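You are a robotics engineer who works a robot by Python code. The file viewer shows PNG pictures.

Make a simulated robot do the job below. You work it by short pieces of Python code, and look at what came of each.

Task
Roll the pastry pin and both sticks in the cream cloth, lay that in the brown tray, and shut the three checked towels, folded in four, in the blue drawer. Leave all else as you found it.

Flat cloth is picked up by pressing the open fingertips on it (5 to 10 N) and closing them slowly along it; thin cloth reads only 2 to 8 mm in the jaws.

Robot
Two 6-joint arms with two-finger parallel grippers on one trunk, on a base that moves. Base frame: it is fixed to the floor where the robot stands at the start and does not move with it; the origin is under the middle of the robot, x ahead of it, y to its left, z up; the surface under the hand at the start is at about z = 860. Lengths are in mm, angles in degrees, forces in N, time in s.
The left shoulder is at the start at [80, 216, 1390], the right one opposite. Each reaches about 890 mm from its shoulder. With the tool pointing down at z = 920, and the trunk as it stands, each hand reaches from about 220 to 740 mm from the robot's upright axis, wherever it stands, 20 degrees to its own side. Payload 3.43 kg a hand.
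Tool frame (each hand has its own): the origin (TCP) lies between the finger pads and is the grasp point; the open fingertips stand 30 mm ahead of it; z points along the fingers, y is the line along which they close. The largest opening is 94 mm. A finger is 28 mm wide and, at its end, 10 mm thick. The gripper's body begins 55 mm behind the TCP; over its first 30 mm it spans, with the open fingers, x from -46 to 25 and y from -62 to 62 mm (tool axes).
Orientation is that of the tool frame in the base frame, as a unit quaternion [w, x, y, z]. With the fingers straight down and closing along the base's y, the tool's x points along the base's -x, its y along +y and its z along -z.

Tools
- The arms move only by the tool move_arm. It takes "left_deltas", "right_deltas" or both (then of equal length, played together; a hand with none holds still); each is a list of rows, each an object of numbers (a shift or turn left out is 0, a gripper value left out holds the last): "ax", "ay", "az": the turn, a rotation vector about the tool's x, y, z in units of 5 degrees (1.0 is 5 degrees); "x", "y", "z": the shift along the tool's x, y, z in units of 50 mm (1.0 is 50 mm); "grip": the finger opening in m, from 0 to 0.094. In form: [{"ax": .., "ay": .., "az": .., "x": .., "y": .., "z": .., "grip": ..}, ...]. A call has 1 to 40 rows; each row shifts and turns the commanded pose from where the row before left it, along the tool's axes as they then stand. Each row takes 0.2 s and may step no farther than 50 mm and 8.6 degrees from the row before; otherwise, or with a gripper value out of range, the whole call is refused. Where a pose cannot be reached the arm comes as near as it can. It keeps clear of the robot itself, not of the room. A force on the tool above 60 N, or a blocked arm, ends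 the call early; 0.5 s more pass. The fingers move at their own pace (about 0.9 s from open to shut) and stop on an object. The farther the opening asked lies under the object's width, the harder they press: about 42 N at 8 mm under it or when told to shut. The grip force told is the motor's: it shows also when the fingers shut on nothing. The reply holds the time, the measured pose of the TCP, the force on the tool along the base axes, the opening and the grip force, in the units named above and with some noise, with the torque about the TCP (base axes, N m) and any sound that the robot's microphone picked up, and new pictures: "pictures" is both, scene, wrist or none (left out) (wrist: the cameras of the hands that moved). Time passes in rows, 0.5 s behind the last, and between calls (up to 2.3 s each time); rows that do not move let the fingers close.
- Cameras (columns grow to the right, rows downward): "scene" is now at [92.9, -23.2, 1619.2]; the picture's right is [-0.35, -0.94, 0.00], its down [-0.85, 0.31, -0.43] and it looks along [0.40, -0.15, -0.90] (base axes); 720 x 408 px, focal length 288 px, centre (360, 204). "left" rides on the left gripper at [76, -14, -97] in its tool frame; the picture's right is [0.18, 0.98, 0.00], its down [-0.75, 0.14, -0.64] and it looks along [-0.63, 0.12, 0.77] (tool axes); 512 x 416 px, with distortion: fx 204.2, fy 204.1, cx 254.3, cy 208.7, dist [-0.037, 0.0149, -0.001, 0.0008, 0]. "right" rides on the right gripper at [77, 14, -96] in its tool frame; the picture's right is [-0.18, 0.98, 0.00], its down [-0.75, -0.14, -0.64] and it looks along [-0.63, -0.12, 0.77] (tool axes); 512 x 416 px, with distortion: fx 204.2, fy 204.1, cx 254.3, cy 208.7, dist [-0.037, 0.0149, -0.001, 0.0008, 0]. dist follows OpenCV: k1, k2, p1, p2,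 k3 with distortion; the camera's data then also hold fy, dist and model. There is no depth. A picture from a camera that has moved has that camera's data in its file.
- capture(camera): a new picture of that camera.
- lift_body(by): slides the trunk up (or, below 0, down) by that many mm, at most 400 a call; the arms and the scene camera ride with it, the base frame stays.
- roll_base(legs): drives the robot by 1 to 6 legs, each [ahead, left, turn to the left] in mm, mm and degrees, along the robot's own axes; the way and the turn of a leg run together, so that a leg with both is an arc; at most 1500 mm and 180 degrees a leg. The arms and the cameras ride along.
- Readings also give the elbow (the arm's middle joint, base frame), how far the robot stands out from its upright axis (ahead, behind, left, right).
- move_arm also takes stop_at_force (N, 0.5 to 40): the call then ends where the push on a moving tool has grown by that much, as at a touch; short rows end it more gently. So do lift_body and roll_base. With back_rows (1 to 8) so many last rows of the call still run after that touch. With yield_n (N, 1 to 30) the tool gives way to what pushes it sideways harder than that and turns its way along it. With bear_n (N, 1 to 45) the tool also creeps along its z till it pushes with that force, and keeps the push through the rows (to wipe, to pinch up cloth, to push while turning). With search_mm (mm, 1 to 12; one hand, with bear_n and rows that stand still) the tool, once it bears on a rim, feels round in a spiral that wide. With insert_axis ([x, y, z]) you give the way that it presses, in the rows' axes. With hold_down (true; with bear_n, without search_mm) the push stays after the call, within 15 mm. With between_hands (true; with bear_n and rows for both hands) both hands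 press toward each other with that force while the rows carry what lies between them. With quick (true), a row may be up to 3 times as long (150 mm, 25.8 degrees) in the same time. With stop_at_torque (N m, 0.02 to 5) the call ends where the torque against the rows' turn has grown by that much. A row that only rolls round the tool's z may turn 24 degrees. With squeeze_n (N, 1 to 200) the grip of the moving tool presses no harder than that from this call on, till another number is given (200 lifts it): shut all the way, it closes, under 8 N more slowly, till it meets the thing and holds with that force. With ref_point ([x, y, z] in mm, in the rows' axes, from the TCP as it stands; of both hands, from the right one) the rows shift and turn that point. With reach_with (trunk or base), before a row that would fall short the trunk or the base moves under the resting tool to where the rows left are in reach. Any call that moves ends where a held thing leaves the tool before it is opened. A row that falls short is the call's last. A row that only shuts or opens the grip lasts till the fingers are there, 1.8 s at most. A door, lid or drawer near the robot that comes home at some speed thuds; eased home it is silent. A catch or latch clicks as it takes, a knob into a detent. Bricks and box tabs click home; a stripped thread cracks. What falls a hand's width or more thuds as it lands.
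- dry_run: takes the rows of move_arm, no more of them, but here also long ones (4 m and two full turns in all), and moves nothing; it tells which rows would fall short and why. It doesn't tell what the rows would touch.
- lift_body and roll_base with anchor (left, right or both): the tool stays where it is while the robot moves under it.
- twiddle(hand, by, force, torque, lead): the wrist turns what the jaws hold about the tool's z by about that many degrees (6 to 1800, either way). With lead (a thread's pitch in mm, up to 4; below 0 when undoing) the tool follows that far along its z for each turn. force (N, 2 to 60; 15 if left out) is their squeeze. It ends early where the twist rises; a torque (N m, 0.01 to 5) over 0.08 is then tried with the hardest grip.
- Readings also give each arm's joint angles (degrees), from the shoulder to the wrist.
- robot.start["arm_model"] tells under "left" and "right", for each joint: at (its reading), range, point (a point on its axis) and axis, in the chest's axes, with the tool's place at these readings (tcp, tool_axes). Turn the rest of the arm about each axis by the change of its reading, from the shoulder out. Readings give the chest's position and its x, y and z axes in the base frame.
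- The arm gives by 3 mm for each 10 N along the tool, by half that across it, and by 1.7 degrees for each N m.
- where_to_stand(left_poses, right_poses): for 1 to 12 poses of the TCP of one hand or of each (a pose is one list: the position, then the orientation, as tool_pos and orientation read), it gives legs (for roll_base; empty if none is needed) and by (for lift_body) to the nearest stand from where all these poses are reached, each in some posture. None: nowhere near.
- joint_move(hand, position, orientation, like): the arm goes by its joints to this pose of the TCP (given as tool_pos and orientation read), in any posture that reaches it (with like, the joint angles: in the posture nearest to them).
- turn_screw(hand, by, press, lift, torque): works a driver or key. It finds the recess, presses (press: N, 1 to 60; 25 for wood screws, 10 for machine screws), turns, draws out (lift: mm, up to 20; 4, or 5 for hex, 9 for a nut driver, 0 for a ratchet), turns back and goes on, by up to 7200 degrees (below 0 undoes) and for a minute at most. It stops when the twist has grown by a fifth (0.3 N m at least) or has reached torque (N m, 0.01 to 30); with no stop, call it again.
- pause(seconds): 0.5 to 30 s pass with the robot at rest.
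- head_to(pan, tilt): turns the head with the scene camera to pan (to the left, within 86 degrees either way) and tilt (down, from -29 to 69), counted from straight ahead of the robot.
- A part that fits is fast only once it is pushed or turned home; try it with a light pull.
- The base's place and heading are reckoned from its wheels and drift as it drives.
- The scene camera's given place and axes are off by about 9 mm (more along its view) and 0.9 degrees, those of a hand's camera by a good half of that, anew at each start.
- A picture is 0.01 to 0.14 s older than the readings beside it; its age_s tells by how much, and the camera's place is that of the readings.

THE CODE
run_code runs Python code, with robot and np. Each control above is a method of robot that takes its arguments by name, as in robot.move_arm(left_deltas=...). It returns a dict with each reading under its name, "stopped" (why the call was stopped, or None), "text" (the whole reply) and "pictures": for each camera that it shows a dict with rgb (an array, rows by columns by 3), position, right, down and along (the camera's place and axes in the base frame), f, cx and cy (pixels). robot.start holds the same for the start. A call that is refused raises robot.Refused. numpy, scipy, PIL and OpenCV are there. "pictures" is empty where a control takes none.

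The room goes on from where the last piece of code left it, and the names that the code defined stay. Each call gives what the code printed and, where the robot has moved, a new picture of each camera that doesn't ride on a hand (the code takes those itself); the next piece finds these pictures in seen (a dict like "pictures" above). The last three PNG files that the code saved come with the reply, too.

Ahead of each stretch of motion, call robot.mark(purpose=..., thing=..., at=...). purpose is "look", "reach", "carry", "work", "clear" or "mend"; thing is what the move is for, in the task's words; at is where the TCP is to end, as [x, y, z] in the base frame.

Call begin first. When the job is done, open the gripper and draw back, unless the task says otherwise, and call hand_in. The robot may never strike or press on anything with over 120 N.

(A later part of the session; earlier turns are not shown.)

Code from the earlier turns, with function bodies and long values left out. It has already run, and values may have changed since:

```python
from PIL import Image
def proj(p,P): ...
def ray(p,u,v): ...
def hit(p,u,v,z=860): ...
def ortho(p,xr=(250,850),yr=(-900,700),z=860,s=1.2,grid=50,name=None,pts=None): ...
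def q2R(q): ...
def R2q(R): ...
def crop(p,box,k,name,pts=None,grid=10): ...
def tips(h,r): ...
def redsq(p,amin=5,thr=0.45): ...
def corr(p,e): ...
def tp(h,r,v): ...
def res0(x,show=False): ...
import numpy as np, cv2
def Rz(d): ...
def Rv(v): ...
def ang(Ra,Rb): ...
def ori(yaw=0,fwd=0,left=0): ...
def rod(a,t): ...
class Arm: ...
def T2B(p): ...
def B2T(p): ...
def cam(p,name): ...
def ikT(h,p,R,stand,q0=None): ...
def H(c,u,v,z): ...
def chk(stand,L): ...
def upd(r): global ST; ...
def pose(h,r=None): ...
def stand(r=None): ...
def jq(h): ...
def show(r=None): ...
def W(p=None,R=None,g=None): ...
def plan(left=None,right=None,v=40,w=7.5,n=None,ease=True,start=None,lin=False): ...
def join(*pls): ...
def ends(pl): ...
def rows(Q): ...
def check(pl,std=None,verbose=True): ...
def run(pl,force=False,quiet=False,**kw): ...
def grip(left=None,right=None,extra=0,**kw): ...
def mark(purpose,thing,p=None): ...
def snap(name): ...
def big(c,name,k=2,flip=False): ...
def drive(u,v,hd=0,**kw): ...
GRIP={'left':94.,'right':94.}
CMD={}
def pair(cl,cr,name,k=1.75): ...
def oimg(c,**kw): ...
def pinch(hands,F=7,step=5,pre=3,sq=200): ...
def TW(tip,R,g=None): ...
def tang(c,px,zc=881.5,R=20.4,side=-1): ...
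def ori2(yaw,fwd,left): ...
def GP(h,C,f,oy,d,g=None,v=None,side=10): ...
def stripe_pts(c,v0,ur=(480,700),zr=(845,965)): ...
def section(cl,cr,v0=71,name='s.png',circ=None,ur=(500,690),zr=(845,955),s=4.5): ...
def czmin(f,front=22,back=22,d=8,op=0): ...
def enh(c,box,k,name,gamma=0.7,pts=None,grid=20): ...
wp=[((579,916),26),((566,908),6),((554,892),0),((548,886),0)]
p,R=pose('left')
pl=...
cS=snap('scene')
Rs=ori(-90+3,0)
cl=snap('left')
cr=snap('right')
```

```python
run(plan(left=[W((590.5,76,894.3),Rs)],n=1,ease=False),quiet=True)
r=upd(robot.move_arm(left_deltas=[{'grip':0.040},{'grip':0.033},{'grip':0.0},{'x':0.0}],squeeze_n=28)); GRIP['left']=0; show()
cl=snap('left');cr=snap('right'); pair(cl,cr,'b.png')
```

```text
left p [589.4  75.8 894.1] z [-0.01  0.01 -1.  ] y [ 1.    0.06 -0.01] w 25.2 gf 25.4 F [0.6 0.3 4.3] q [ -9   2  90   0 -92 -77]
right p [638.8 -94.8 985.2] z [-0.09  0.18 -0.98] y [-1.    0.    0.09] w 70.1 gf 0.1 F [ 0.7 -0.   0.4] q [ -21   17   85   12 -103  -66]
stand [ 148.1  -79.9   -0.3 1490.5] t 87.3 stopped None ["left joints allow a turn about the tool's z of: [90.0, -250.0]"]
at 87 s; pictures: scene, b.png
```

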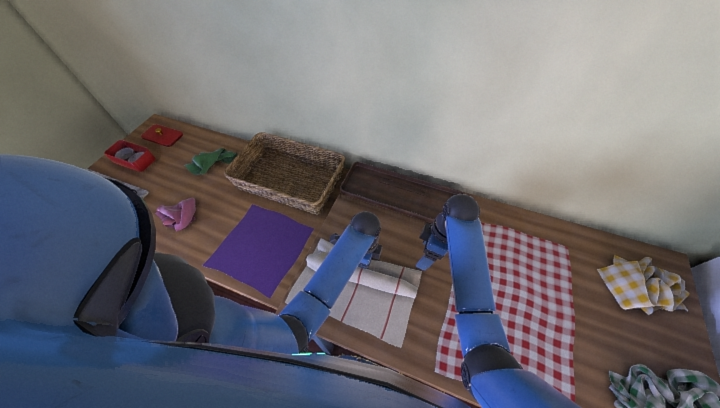

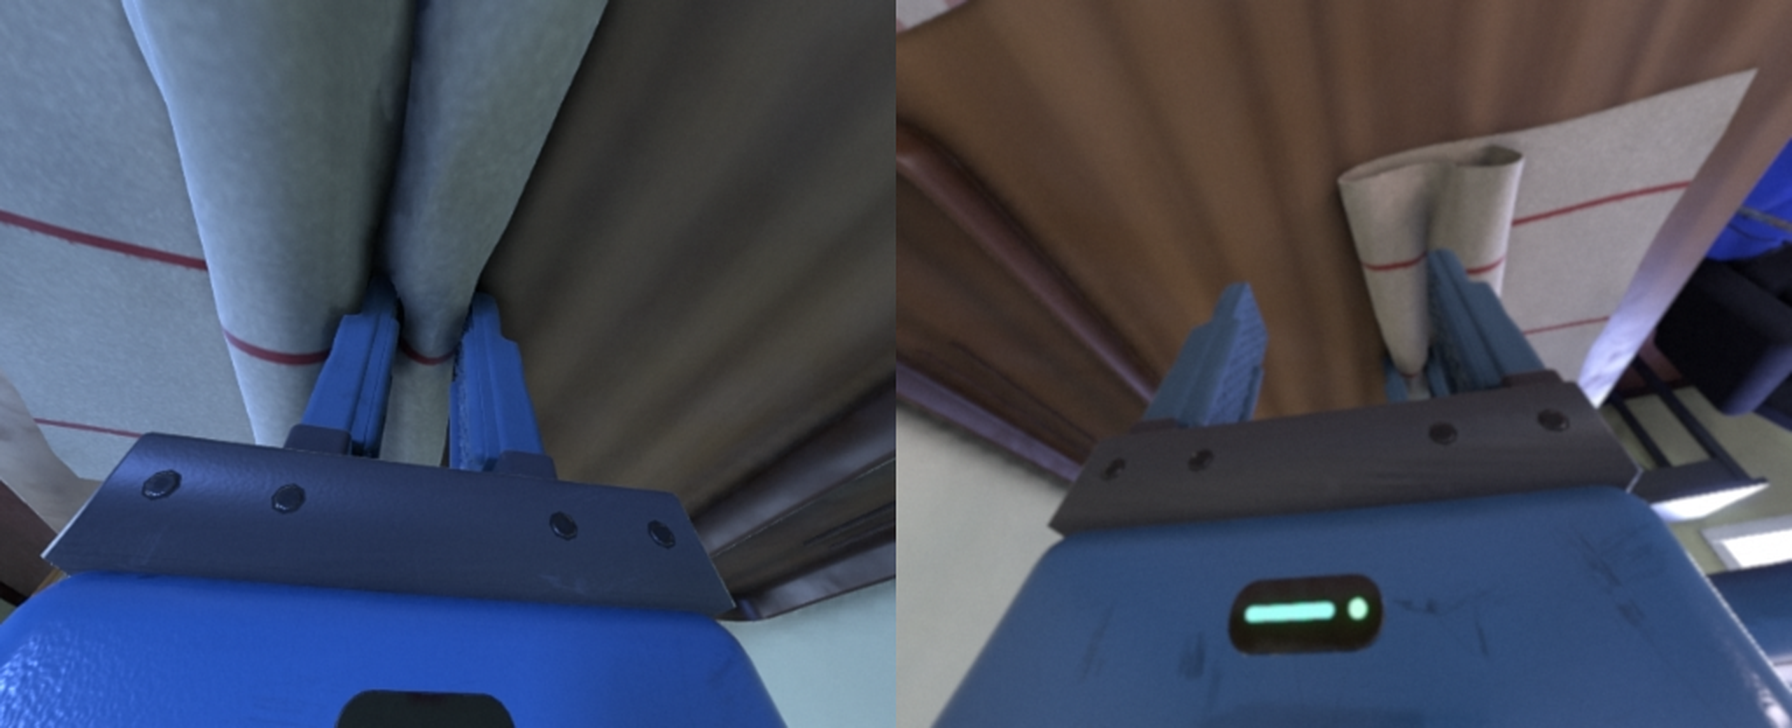

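```python
def KP(K,f,g=None,v=75):
    a=np.radians(f); return TW((K[0]-12.5*np.cos(a),v,K[1]-12.5*np.sin(a)),ori(-90,f),g)
mark('work','cream cloth: roll the sticks over the pin',(620,75,958))
pl=plan(left=[TW((600,76,868),Rs),TW((690,75,871),ori(-90,2)),KP((708,893),7),KP((683.5,920),16),KP((646.5,938),28)],
        right=[W((645,-120,985)),W((655,-150,975),ori2(90,0,20)),W(),W(),W((640,-150,975))],v=13,w=5)
run(pl)
cl=snap('left');cr=snap('right'); pair(cl,cr,'b.png')
cS=snap('scene'); _=ortho(cS,xr=(400,760),yr=(-150,300),s=2.5,z=875,name='o.png')
```

```text
check left rows 19 err 0.2@4 min [-11.  -9.  71.  -6. -92. -82.] max [ -7.  17. 108.  -0. -72. -77.] dq 6 elbow zmin 1126 lowest 864.0
 check right rows 19 err 0.2@5 min [ -21.   10.   85.   12. -104.  -77.] max [-10.  17.  91.  20. -97. -66.] dq 2 elbow zmin 1141 lowest 942.4
left p [622.3  75.3 957.8] z [ 0.47 -0.01 -0.88] y [ 0.88 -0.    0.47] w 23.0 gf 24.9 F [2.7 1.4 0.4] q [-11  -9 108  -5 -71 -78]
right p [ 641.3 -150.1  974.6] z [-0.    0.34 -0.94] y [-1. -0.  0.] w 70.1 gf 0.0 F [ 1.8 -0.1 -0.9] q [-11  10  91  20 -97 -76]
stand [ 149.4  -80.    -0.3 1490.5] t 91.7 stopped None ["left joints allow a turn about the tool's z of: [90.0, -250.0]", "right joints allow a turn about the tool's z of: [240.0, -90.0]"]
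at 92 s; pictures: scene, b.png, o.png
```

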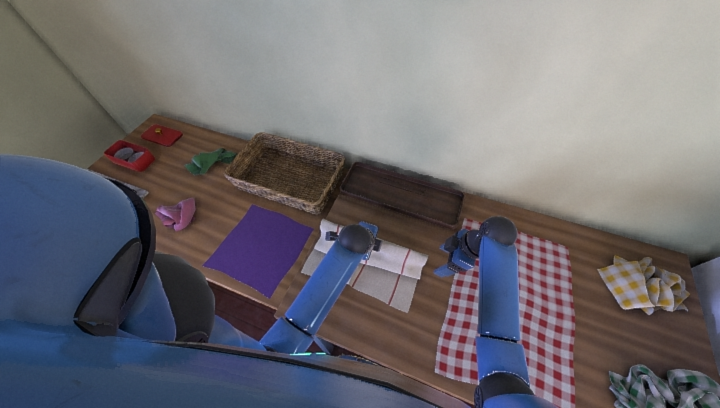

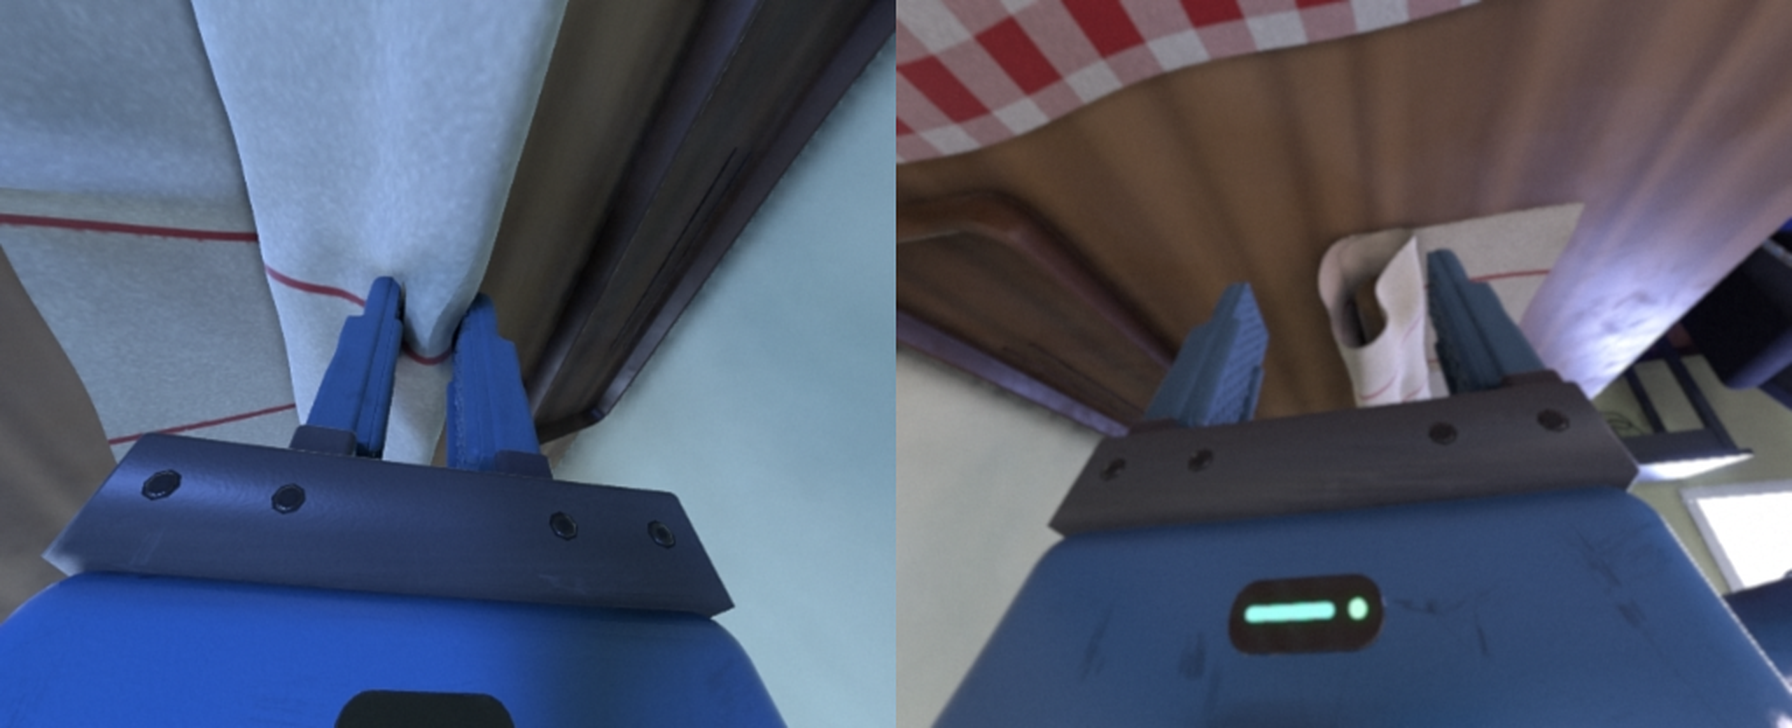

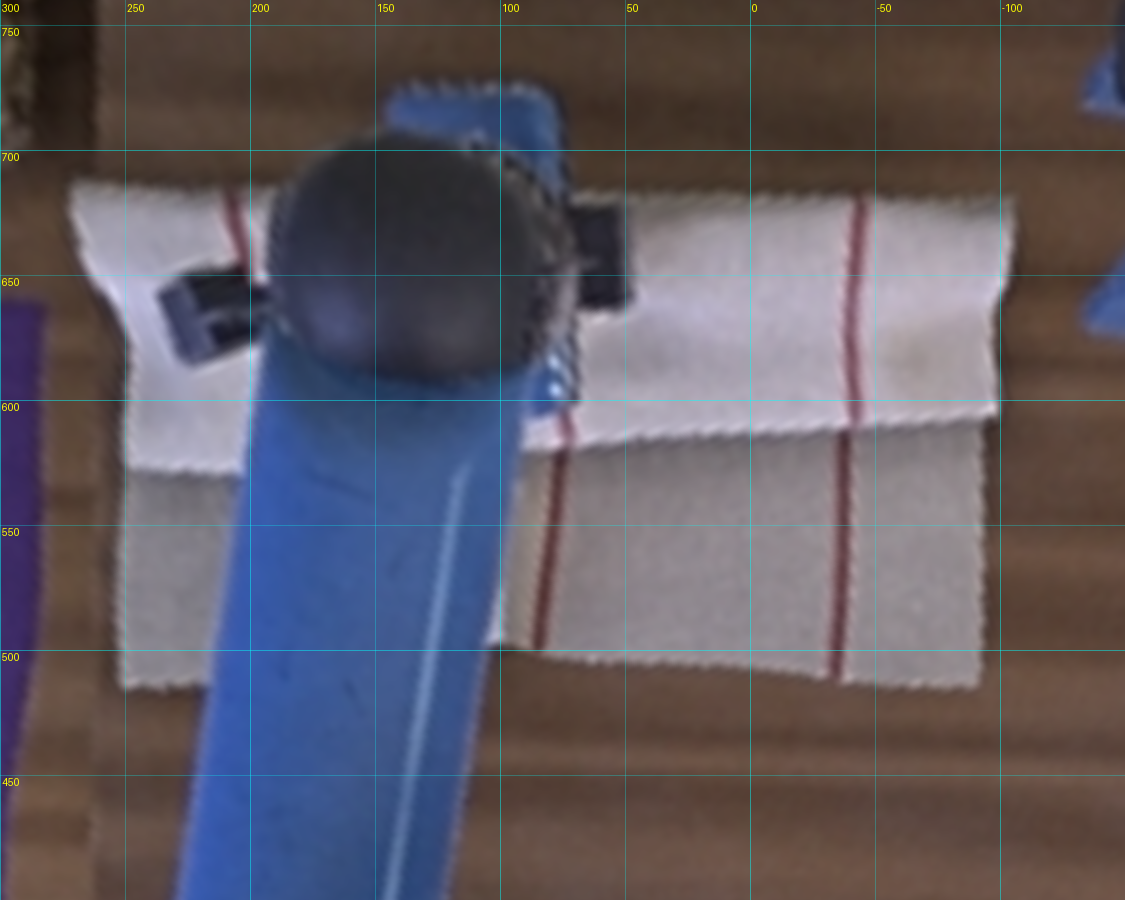

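```python
def avg(name,n=4):
    cs=[cam(robot.capture(camera=name)['pictures'][name],name) for _ in range(n)]
    c=dict(cs[0]); c['rgb']=np.mean([x['rgb'] for x in cs],0).round().astype(np.uint8); return c
cr=avg('right',6)
enh(cr,(225,115,335,240),9,'a.png',0.55,grid=10)
print(cr['position'])
for px in [(262,168),(275,180),(268,190),(270,160),(243,160),(298,131),(280,190)]:
    d=ray(cr,*px); print(px,[(v,(cr['position']+d*(v-cr['position'][1])/d[1])[[0,2]].round(0)) for v in(-100,-62)])
```

```text
[ 627.39949495 -252.48069701 1044.66454291]
(262, 168) [(-100, array([638., 909.])), (-62, array([640., 876.]))]
(275, 180) [(-100, array([627., 926.])), (-62, array([627., 897.]))]
(268, 190) [(-100, array([634., 936.])), (-62, array([636., 909.]))]
(270, 160) [(-100, array([629., 901.])), (-62, array([629., 865.]))]
(243, 160) [(-100, array([656., 895.])), (-62, array([664., 857.]))]
(298, 131) [(-100, array([595., 866.])), (-62, array([587., 821.]))]
(280, 190) [(-100, array([624., 938.])), (-62, array([623., 912.]))]
at 92 s; pictures: a.png
```

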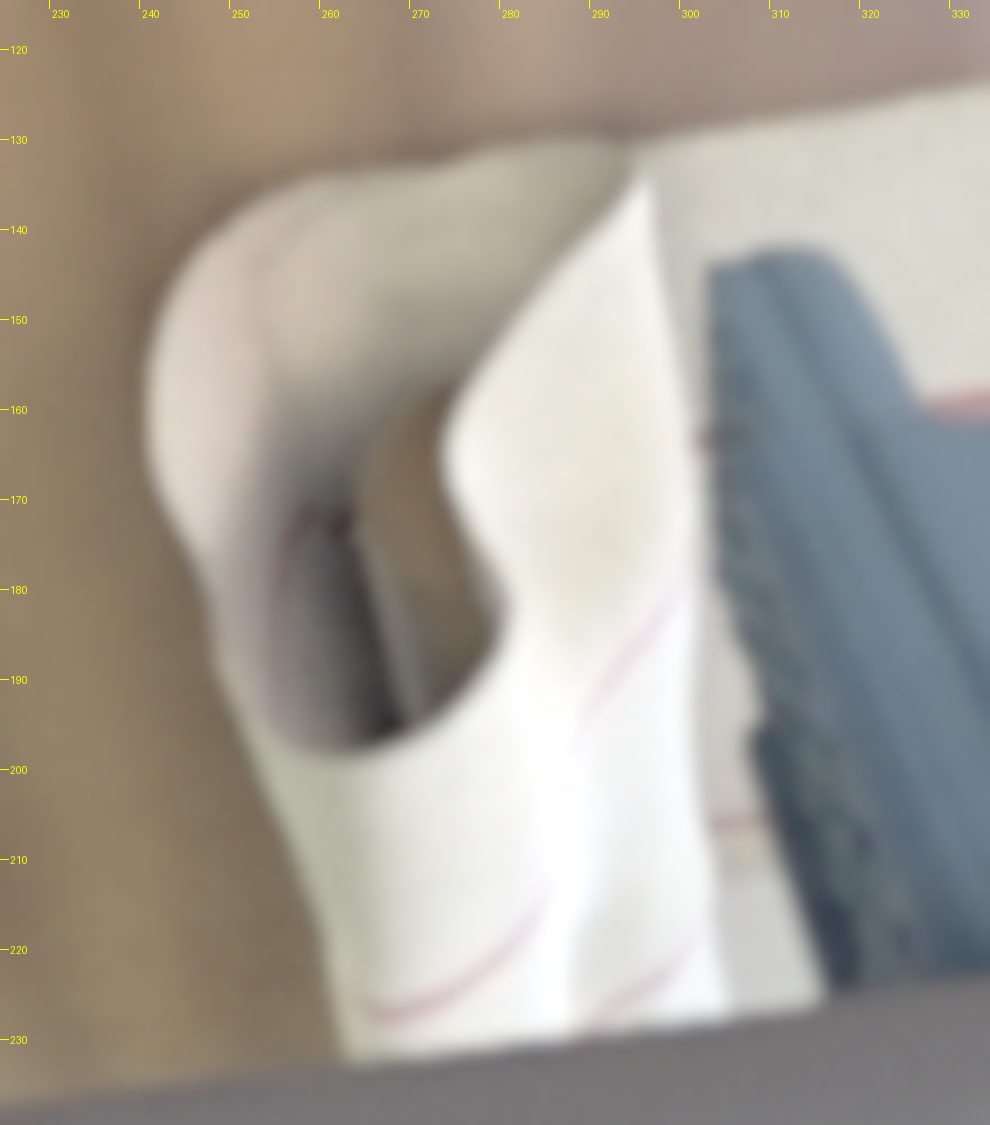

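```python
mark('work','cream cloth: roll the sticks over the pin',(505,75,905))
pl=plan(left=[KP((597,940),40),KP((560,924),49),KP((538,905),52),KP((536,897),52)],v=12,w=5)
print(robot.dry_run(left_deltas=rows(pl['left']))['text'])
run(pl)
cl=snap('left');cr=avg('right'); pair(cl,cr,'b.png')
enh(cr,(240,100,400,250),7,'a.png',0.6,grid=10)
cS=snap('scene'); _=ortho(cS,xr=(400,760),yr=(-150,300),s=2.5,z=875,name='o.png')
```

```text
every row is in reach
 check left rows 13 err 0.2@1 min [-28. -33. 104. -45. -71. -79.] max [-11.  -9. 114.  -5. -32. -32.] dq 7 elbow zmin 1127 lowest 879.3
left p [505.   74.3 905.3] z [ 0.79  0.   -0.61] y [0.61 0.01 0.79] w 23.0 gf 24.9 F [ 3.2 -1.7 -0.2] q [-28 -32 104 -46 -32 -30]
right p [ 641.4 -150.1  974.6] z [-0.    0.34 -0.94] y [-1. -0.  0.] w 70.1 gf 0.0 F [ 1.5  0.1 -0.7] q [-11  10  91  20 -97 -76]
stand [ 149.4  -80.    -0.3 1490.5] t 94.8 stopped None ["left joints allow a turn about the tool's z of: [140.0, -200.0]"]
at 95 s; pictures: scene, b.png, a.png, o.png
```

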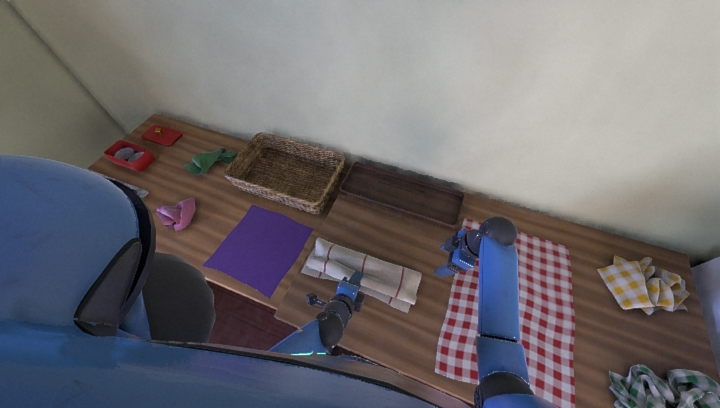

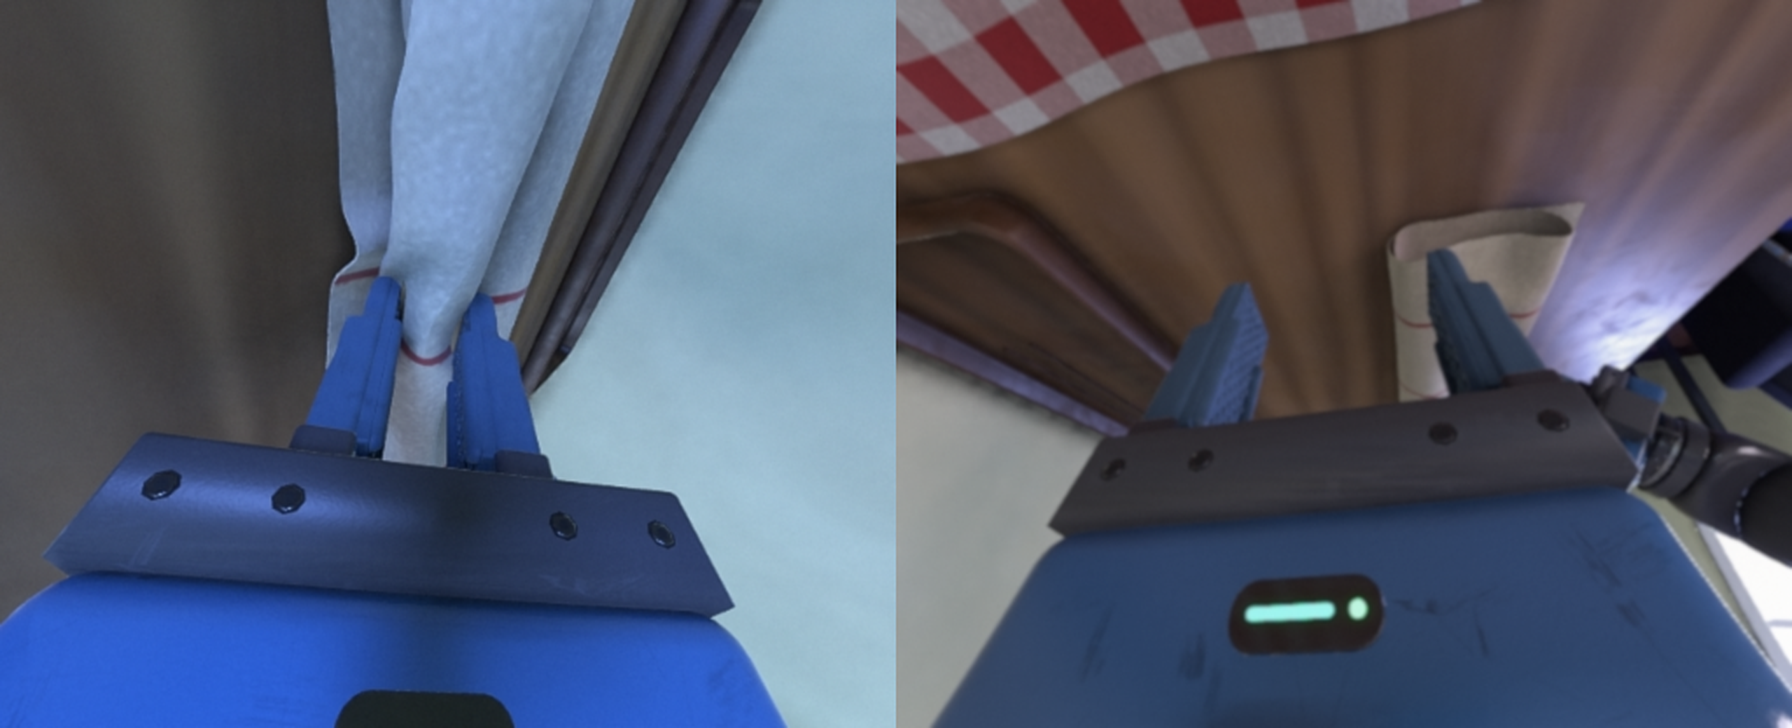

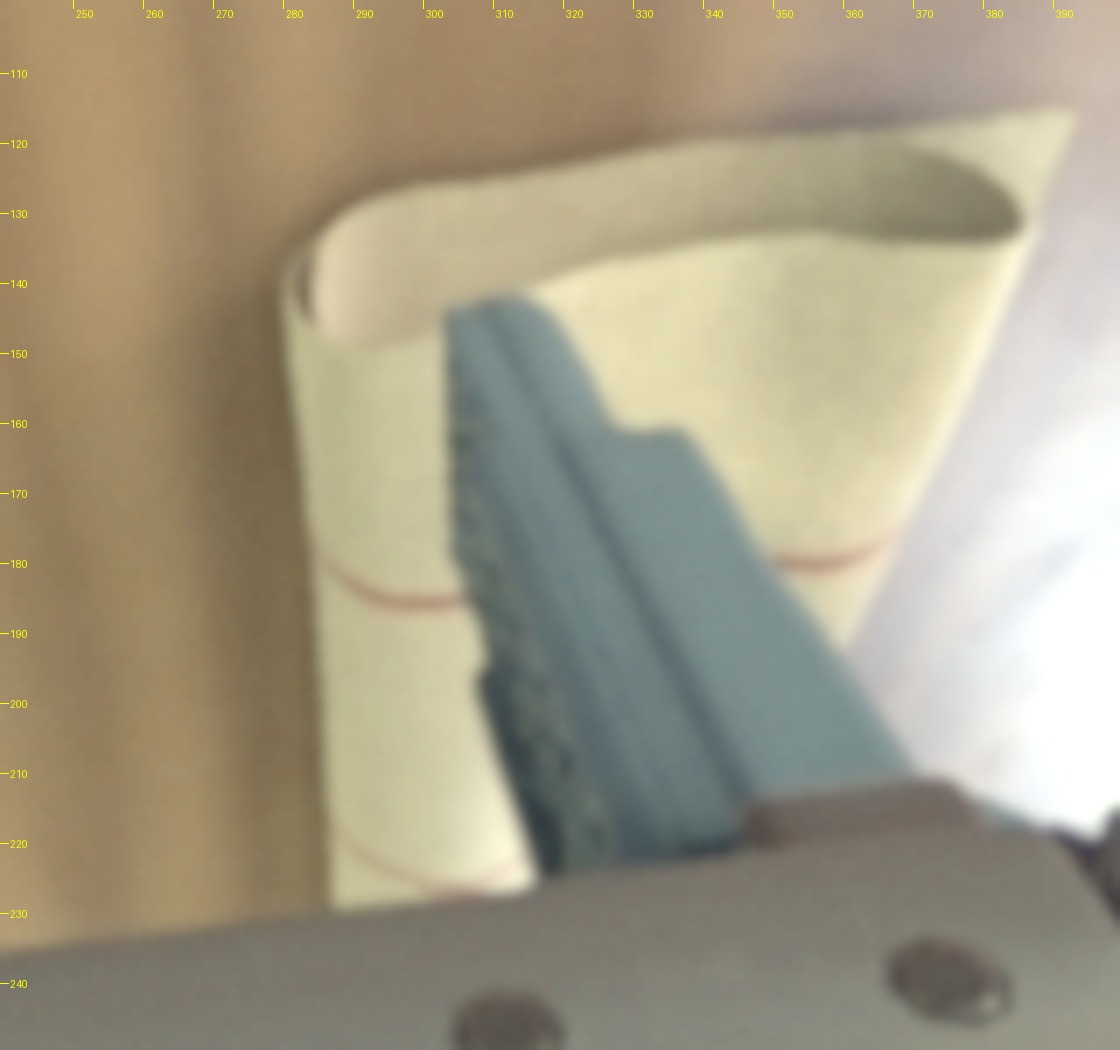

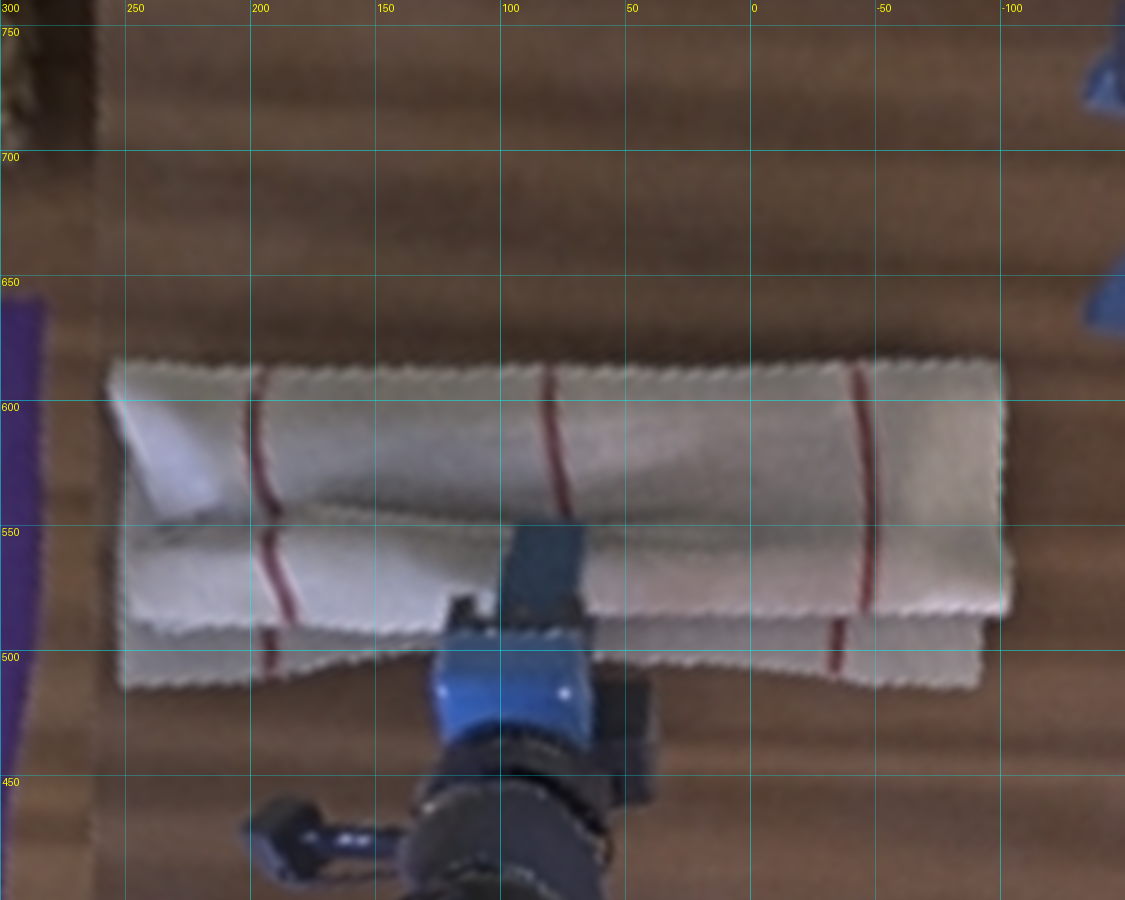

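```python
mark('clear','both sticks in the cloth',(485,75,925))
grip(left=34)
p,R=pose('left')
mark('reach','the roll',(580,75,902))
pl=plan(left=[W(p-24*R[:,2]+[0,0,2]),TW((530,75,922),ori(-90,30),50),GP('left',(585,883),8,0,-34,58,v=75,side=0)],v=22,w=7)
run(pl)
cl=snap('left');cr=avg('right'); pair(cl,cr,'b.png')
section(cl,cr,76,circ=(585,883),name='s.png',ur=(470,660))
cS=snap('scene'); _=ortho(cS,xr=(400,760),yr=(-150,300),s=2.5,z=875,name='o.png')
```

```text
left p [504.   74.8 905.1] z [ 0.79  0.   -0.61] y [0.61 0.01 0.79] w 34.1 gf 0.1 F [ 3.  -1.7  0.6] q [-28 -32 104 -46 -32 -30]
right p [ 641.4 -150.1  974.6] z [-0.    0.34 -0.94] y [-1. -0.  0.] w 70.1 gf 0.2 F [ 1.4  0.1 -0.6] q [-11  10  91  20 -97 -76]
stand [ 149.3  -80.1   -0.3 1490.5] t 95.6 stopped None ["left joints allow a turn about the tool's z of: [140.0, -200.0]"]
 check left rows 10 err 0.1@6 min [-33. -36. 104. -48. -93. -79.] max [-10.  -5. 119.  -1. -32. -26.] dq 17 elbow zmin 1126 lowest 865.3
left p [577.9  74.7 946.7] z [ 0.14  0.   -0.99] y [0.99 0.   0.14] w 58.1 gf 0.0 F [-0.5  0.7  1.7] q [-10  -5 106  -2 -93 -79]
right p [ 641.7 -150.1  974.3] z [-0.    0.34 -0.94] y [-1. -0.  0.] w 70.1 gf 0.1 F [ 1.3  0.3 -0.7] q [-11  10  91  20 -97 -76]
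stand [ 149.9  -79.9   -0.3 1490.5] t 98.0 stopped None ["left joints allow a turn about the tool's z of: [90.0, -250.0]"]
at 98 s; pictures: scene, b.png, s.png, o.png
```

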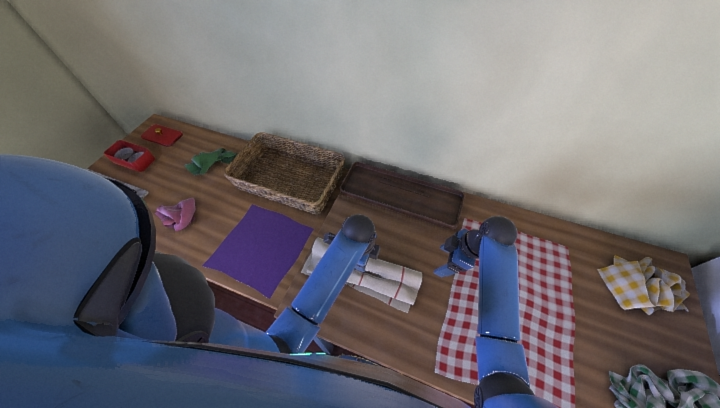

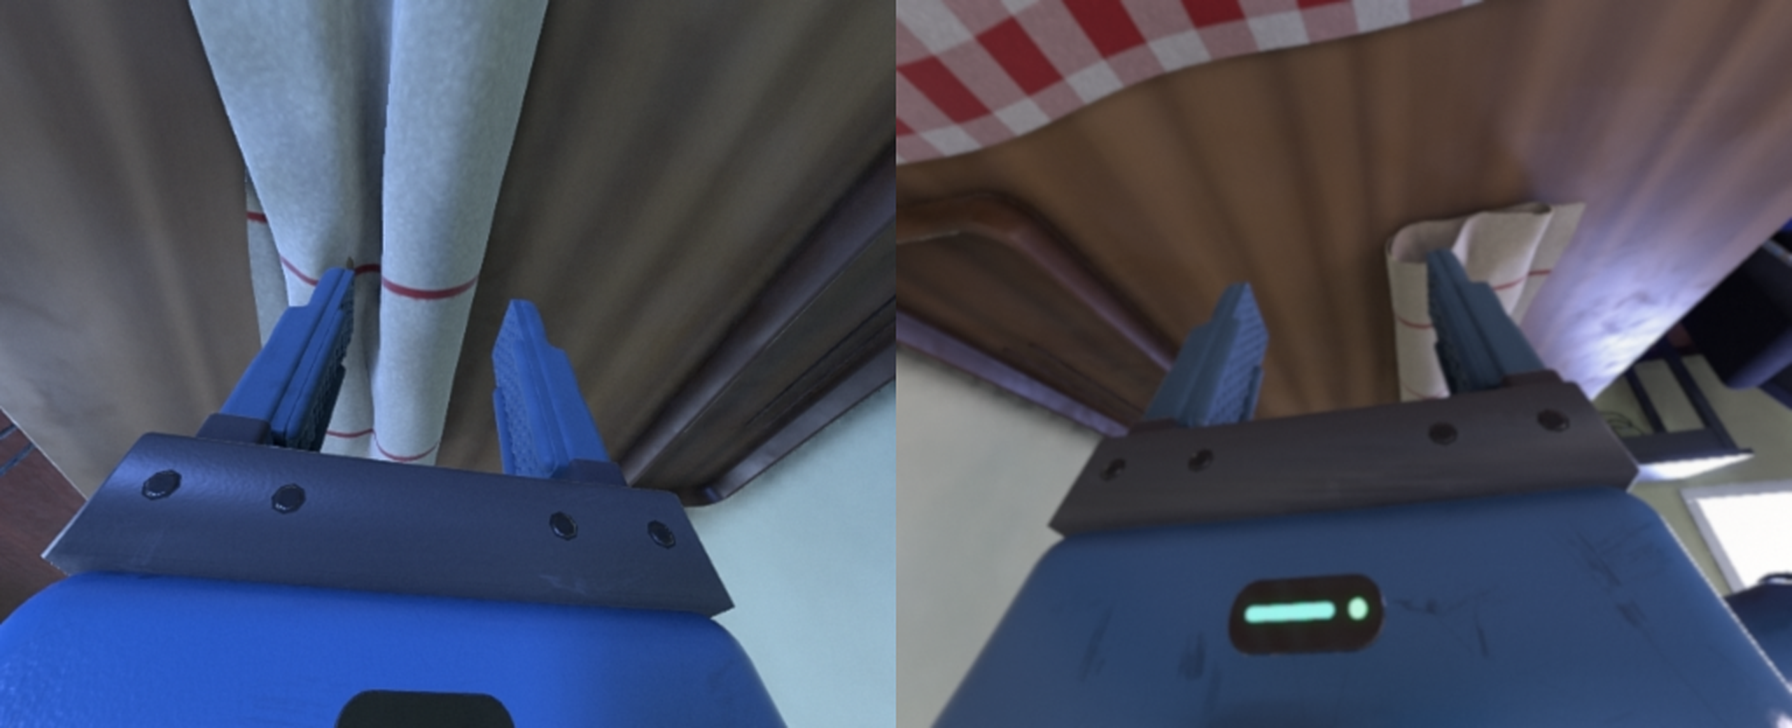

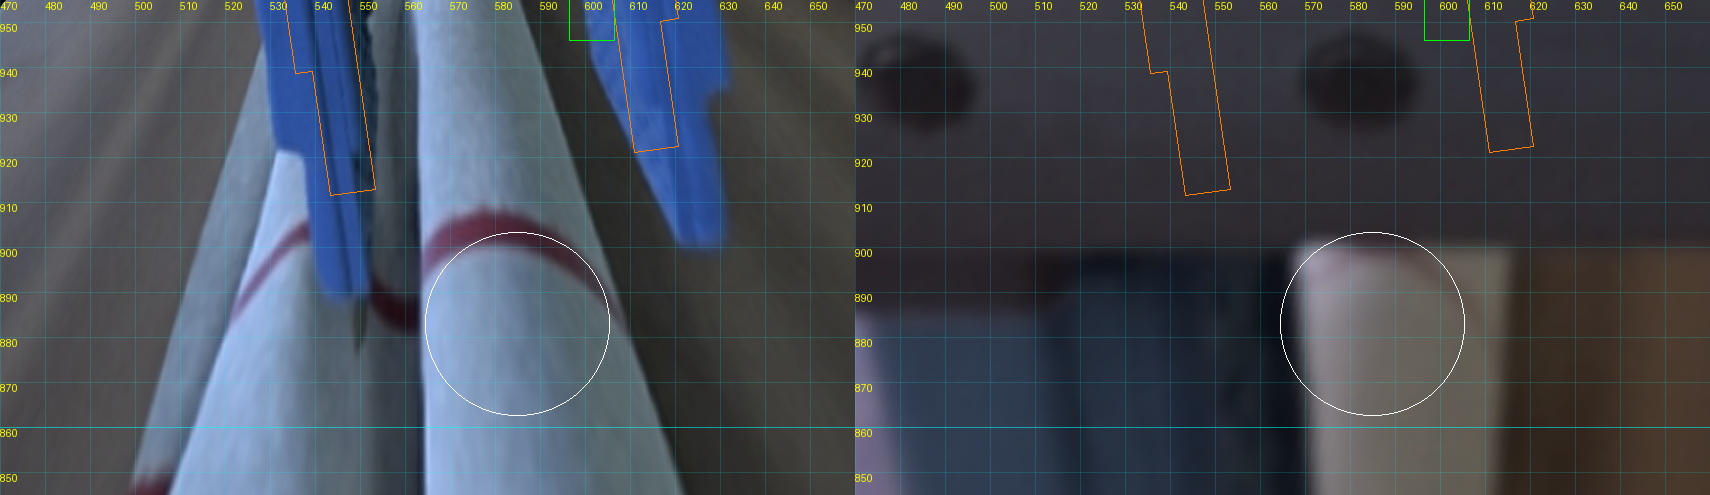

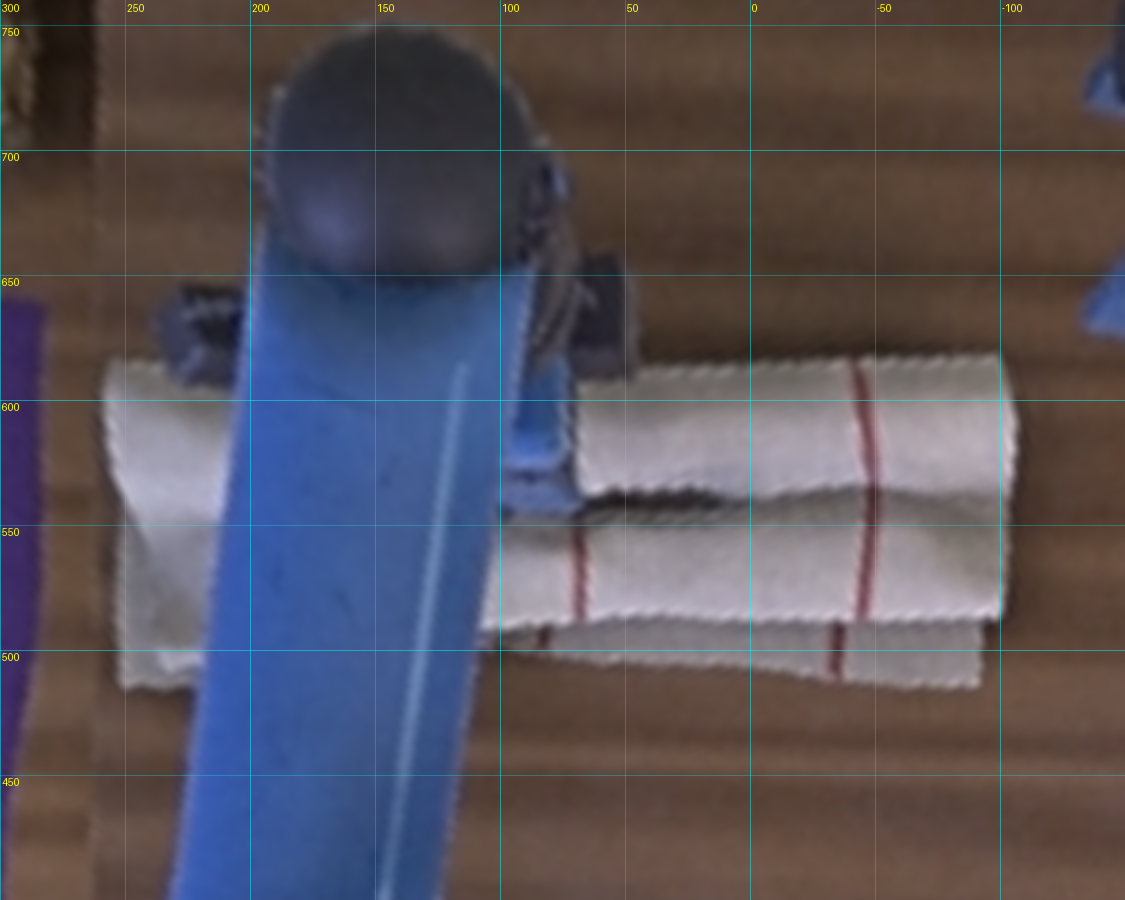

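```python
cl=avg('left',6)
enh(cl,(130,90,290,260),7,'a.png',0.8,grid=10)
_=ortho(cl,xr=(470,640),yr=(-60,200),s=5,z=880,grid=20,name='b.png'); print(cl['position'])
enh(cr,(240,100,400,250),7,'c.png',0.6,grid=10)
```

```text
[ 557.63513862  148.77201454 1034.34991721]
at 98 s; pictures: a.png, b.png, c.png
```

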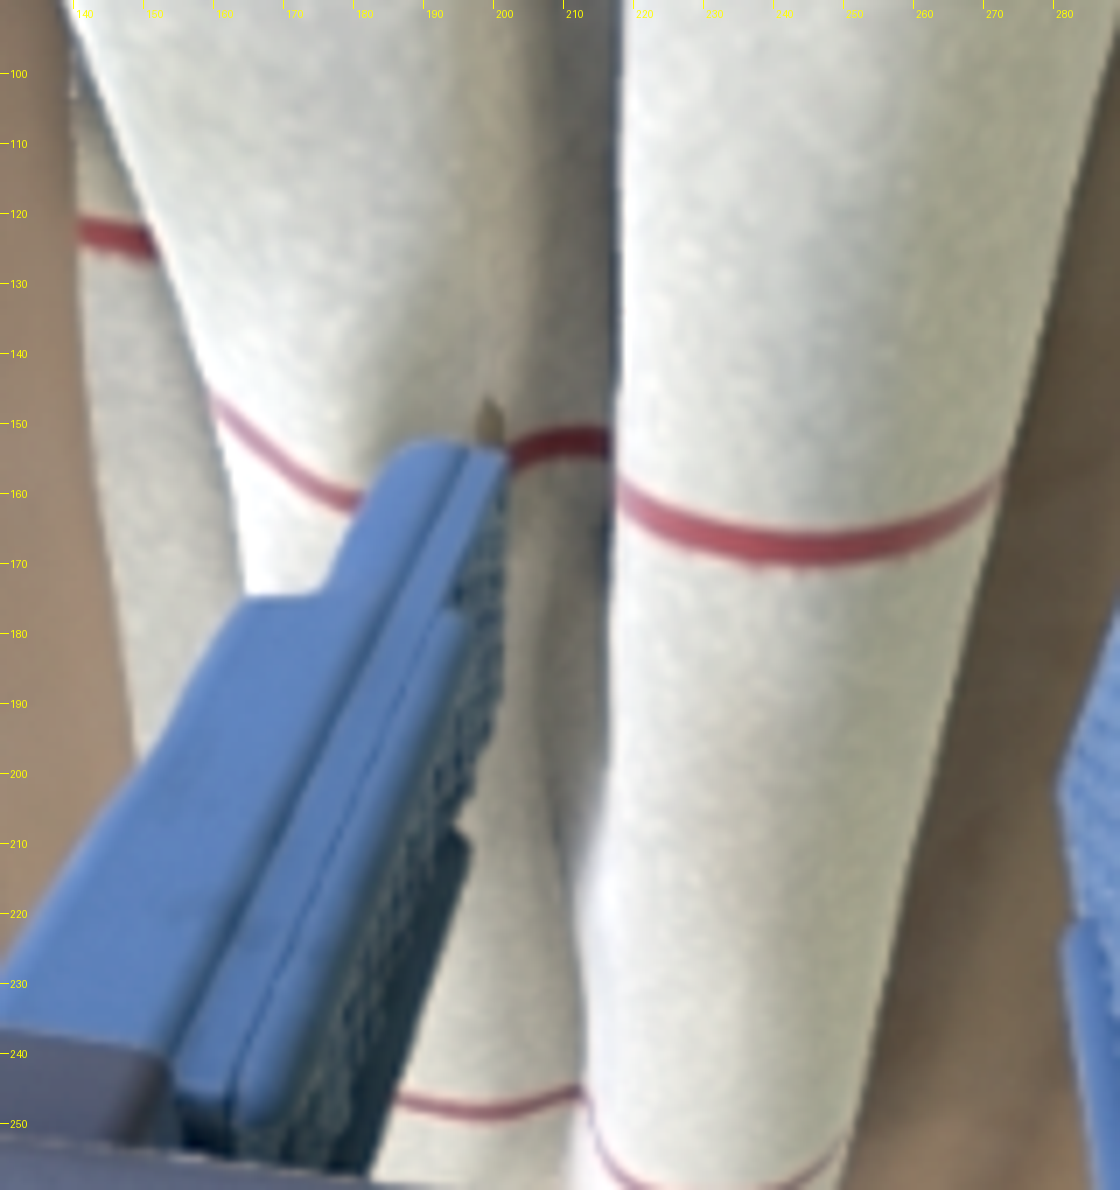

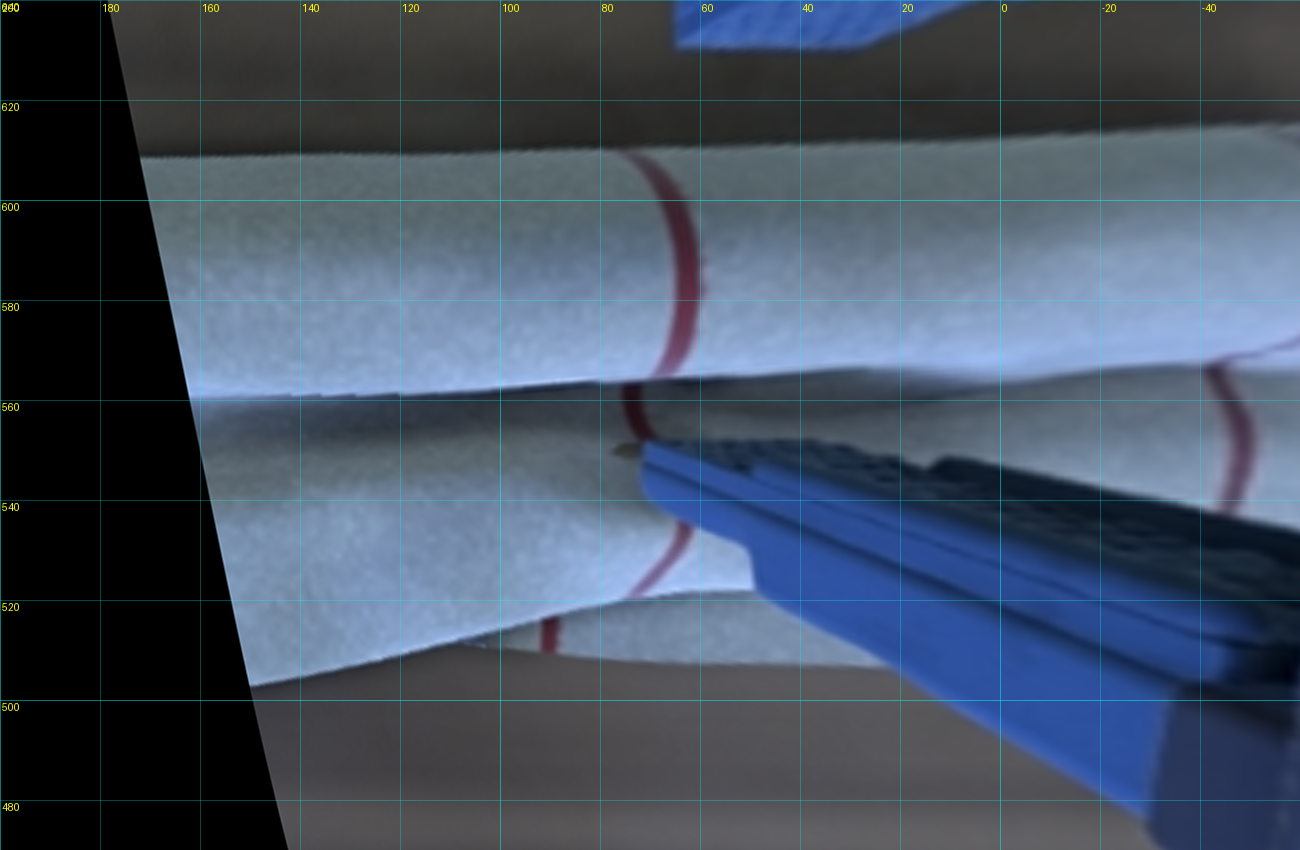

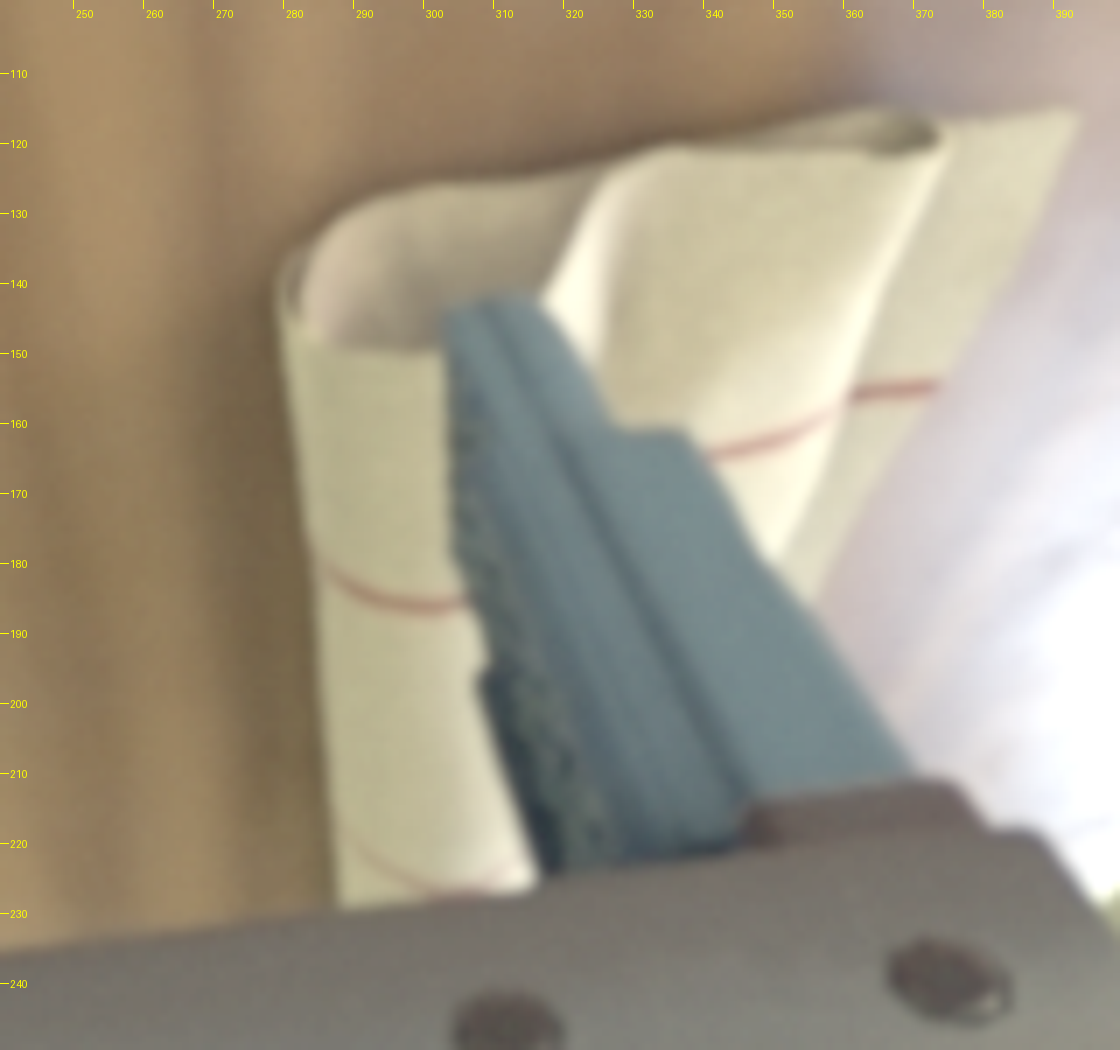

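```python
P0=(586,883)
def GL(C,f,d=9,g=None,v=75,yaw=0):
    w=GP('left',C,f,0,d,g,v=v,side=0); return (w[0],Rz(yaw)@w[1],g)
r=run(plan(left=[GL(P0,8,-24,49,yaw=1),GL(P0,8,9,yaw=1)],v=8),stop_at_force=10)
assert not r['stopped']
r=grip(left=0,squeeze_n=28,extra=1)
assert 39<r['left_width']<47
mark('carry','the roll',(865,50,912))
pl=plan(left=[GL((580,905),8),GL((600,950),12,v=72),GL((720,978),20,v=58)],
        right=[W((650,-175,985)),W((680,-215,990),ori2(90,8,25)),W((735,-235,985),ori2(90,18,28),36)],v=14,w=5)
run(pl)
cl=snap('left');cr=avg('right'); pair(cl,cr,'b.png')
cS=snap('scene'); crop(cS,(270,150,490,330),6,'a.png',grid=0)
```

```text
check left rows 7 err 0.1@5 min [-10.  -5.  97.  -2. -93. -79.] max [-10.  -4. 106.  -2. -85. -78.] dq 2 elbow zmin 1126 lowest 869.3
left p [581.7  74.9 903.2] z [ 0.14  0.   -0.99] y [0.99 0.01 0.14] w 49.0 gf 0.1 F [-0.3 -0.5  2.7] q [-10  -4  97  -2 -85 -79]
right p [ 641.3 -150.2  974.5] z [-0.    0.34 -0.94] y [-1. -0.  0.] w 70.1 gf 0.0 F [ 1.2  0.3 -0.6] q [-11  10  91  20 -97 -76]
stand [ 149.4  -80.1   -0.4 1490.5] t 100.2 stopped None ["left joints allow a turn about the tool's z of: [90.0, -250.0]"]
left p [581.8  74.9 903.7] z [ 0.14  0.   -0.99] y [0.99 0.01 0.14] w 42.0 gf 25.0 F [-0.8 -0.8  3.2] q [-10  -4  98  -2 -85 -79]
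right p [ 641.3 -150.1  974.6] z [-0.    0.34 -0.94] y [-1. -0.  0.] w 70.1 gf 0.0 F [ 1.3  0.4 -0.4] q [-11  10  91  20 -97 -76]
stand [ 149.2  -80.    -0.3 1490.5] t 101.4 stopped None ["left joints allow a turn about the tool's z of: [90.0, -250.0]"]
 check left rows 16 err 0.2@3 min [-11.  -5.  95.  -4. -93. -80.] max [-10.  11. 109.  -1. -85. -79.] dq 3 elbow zmin 1126 lowest 872.6
 check right rows 16 err 0.2@8 min [ -11.   10.   82.   20. -100.  -99.] max [  4.  16.  92.  30. -83. -76.] dq 3 elbow zmin 1141 lowest 941.9
left p [713.2  58.4 997.1] z [ 0.34 -0.   -0.94] y [ 0.94 -0.    0.34] w 42.0 gf 24.4 F [-1.8  1.3 -5.3] q [-10  11  95  -3 -86 -80]
right p [ 735.  -235.5  985. ] z [ 0.28  0.48 -0.83] y [-0.95  0.   -0.32] w 35.0 gf 0.1 F [-0.4  0.4 -0.9] q [  4  15  82  30 -83 -99]
stand [ 149.8  -80.    -0.3 1490.5] t 105.4 stopped None ["left joints allow a turn about the tool's z of: [90.0, -250.0]", "right joints allow a turn about the tool's z of: [270.0, -70.0]"]
at 105 s; pictures: scene, b.png, a.png
```

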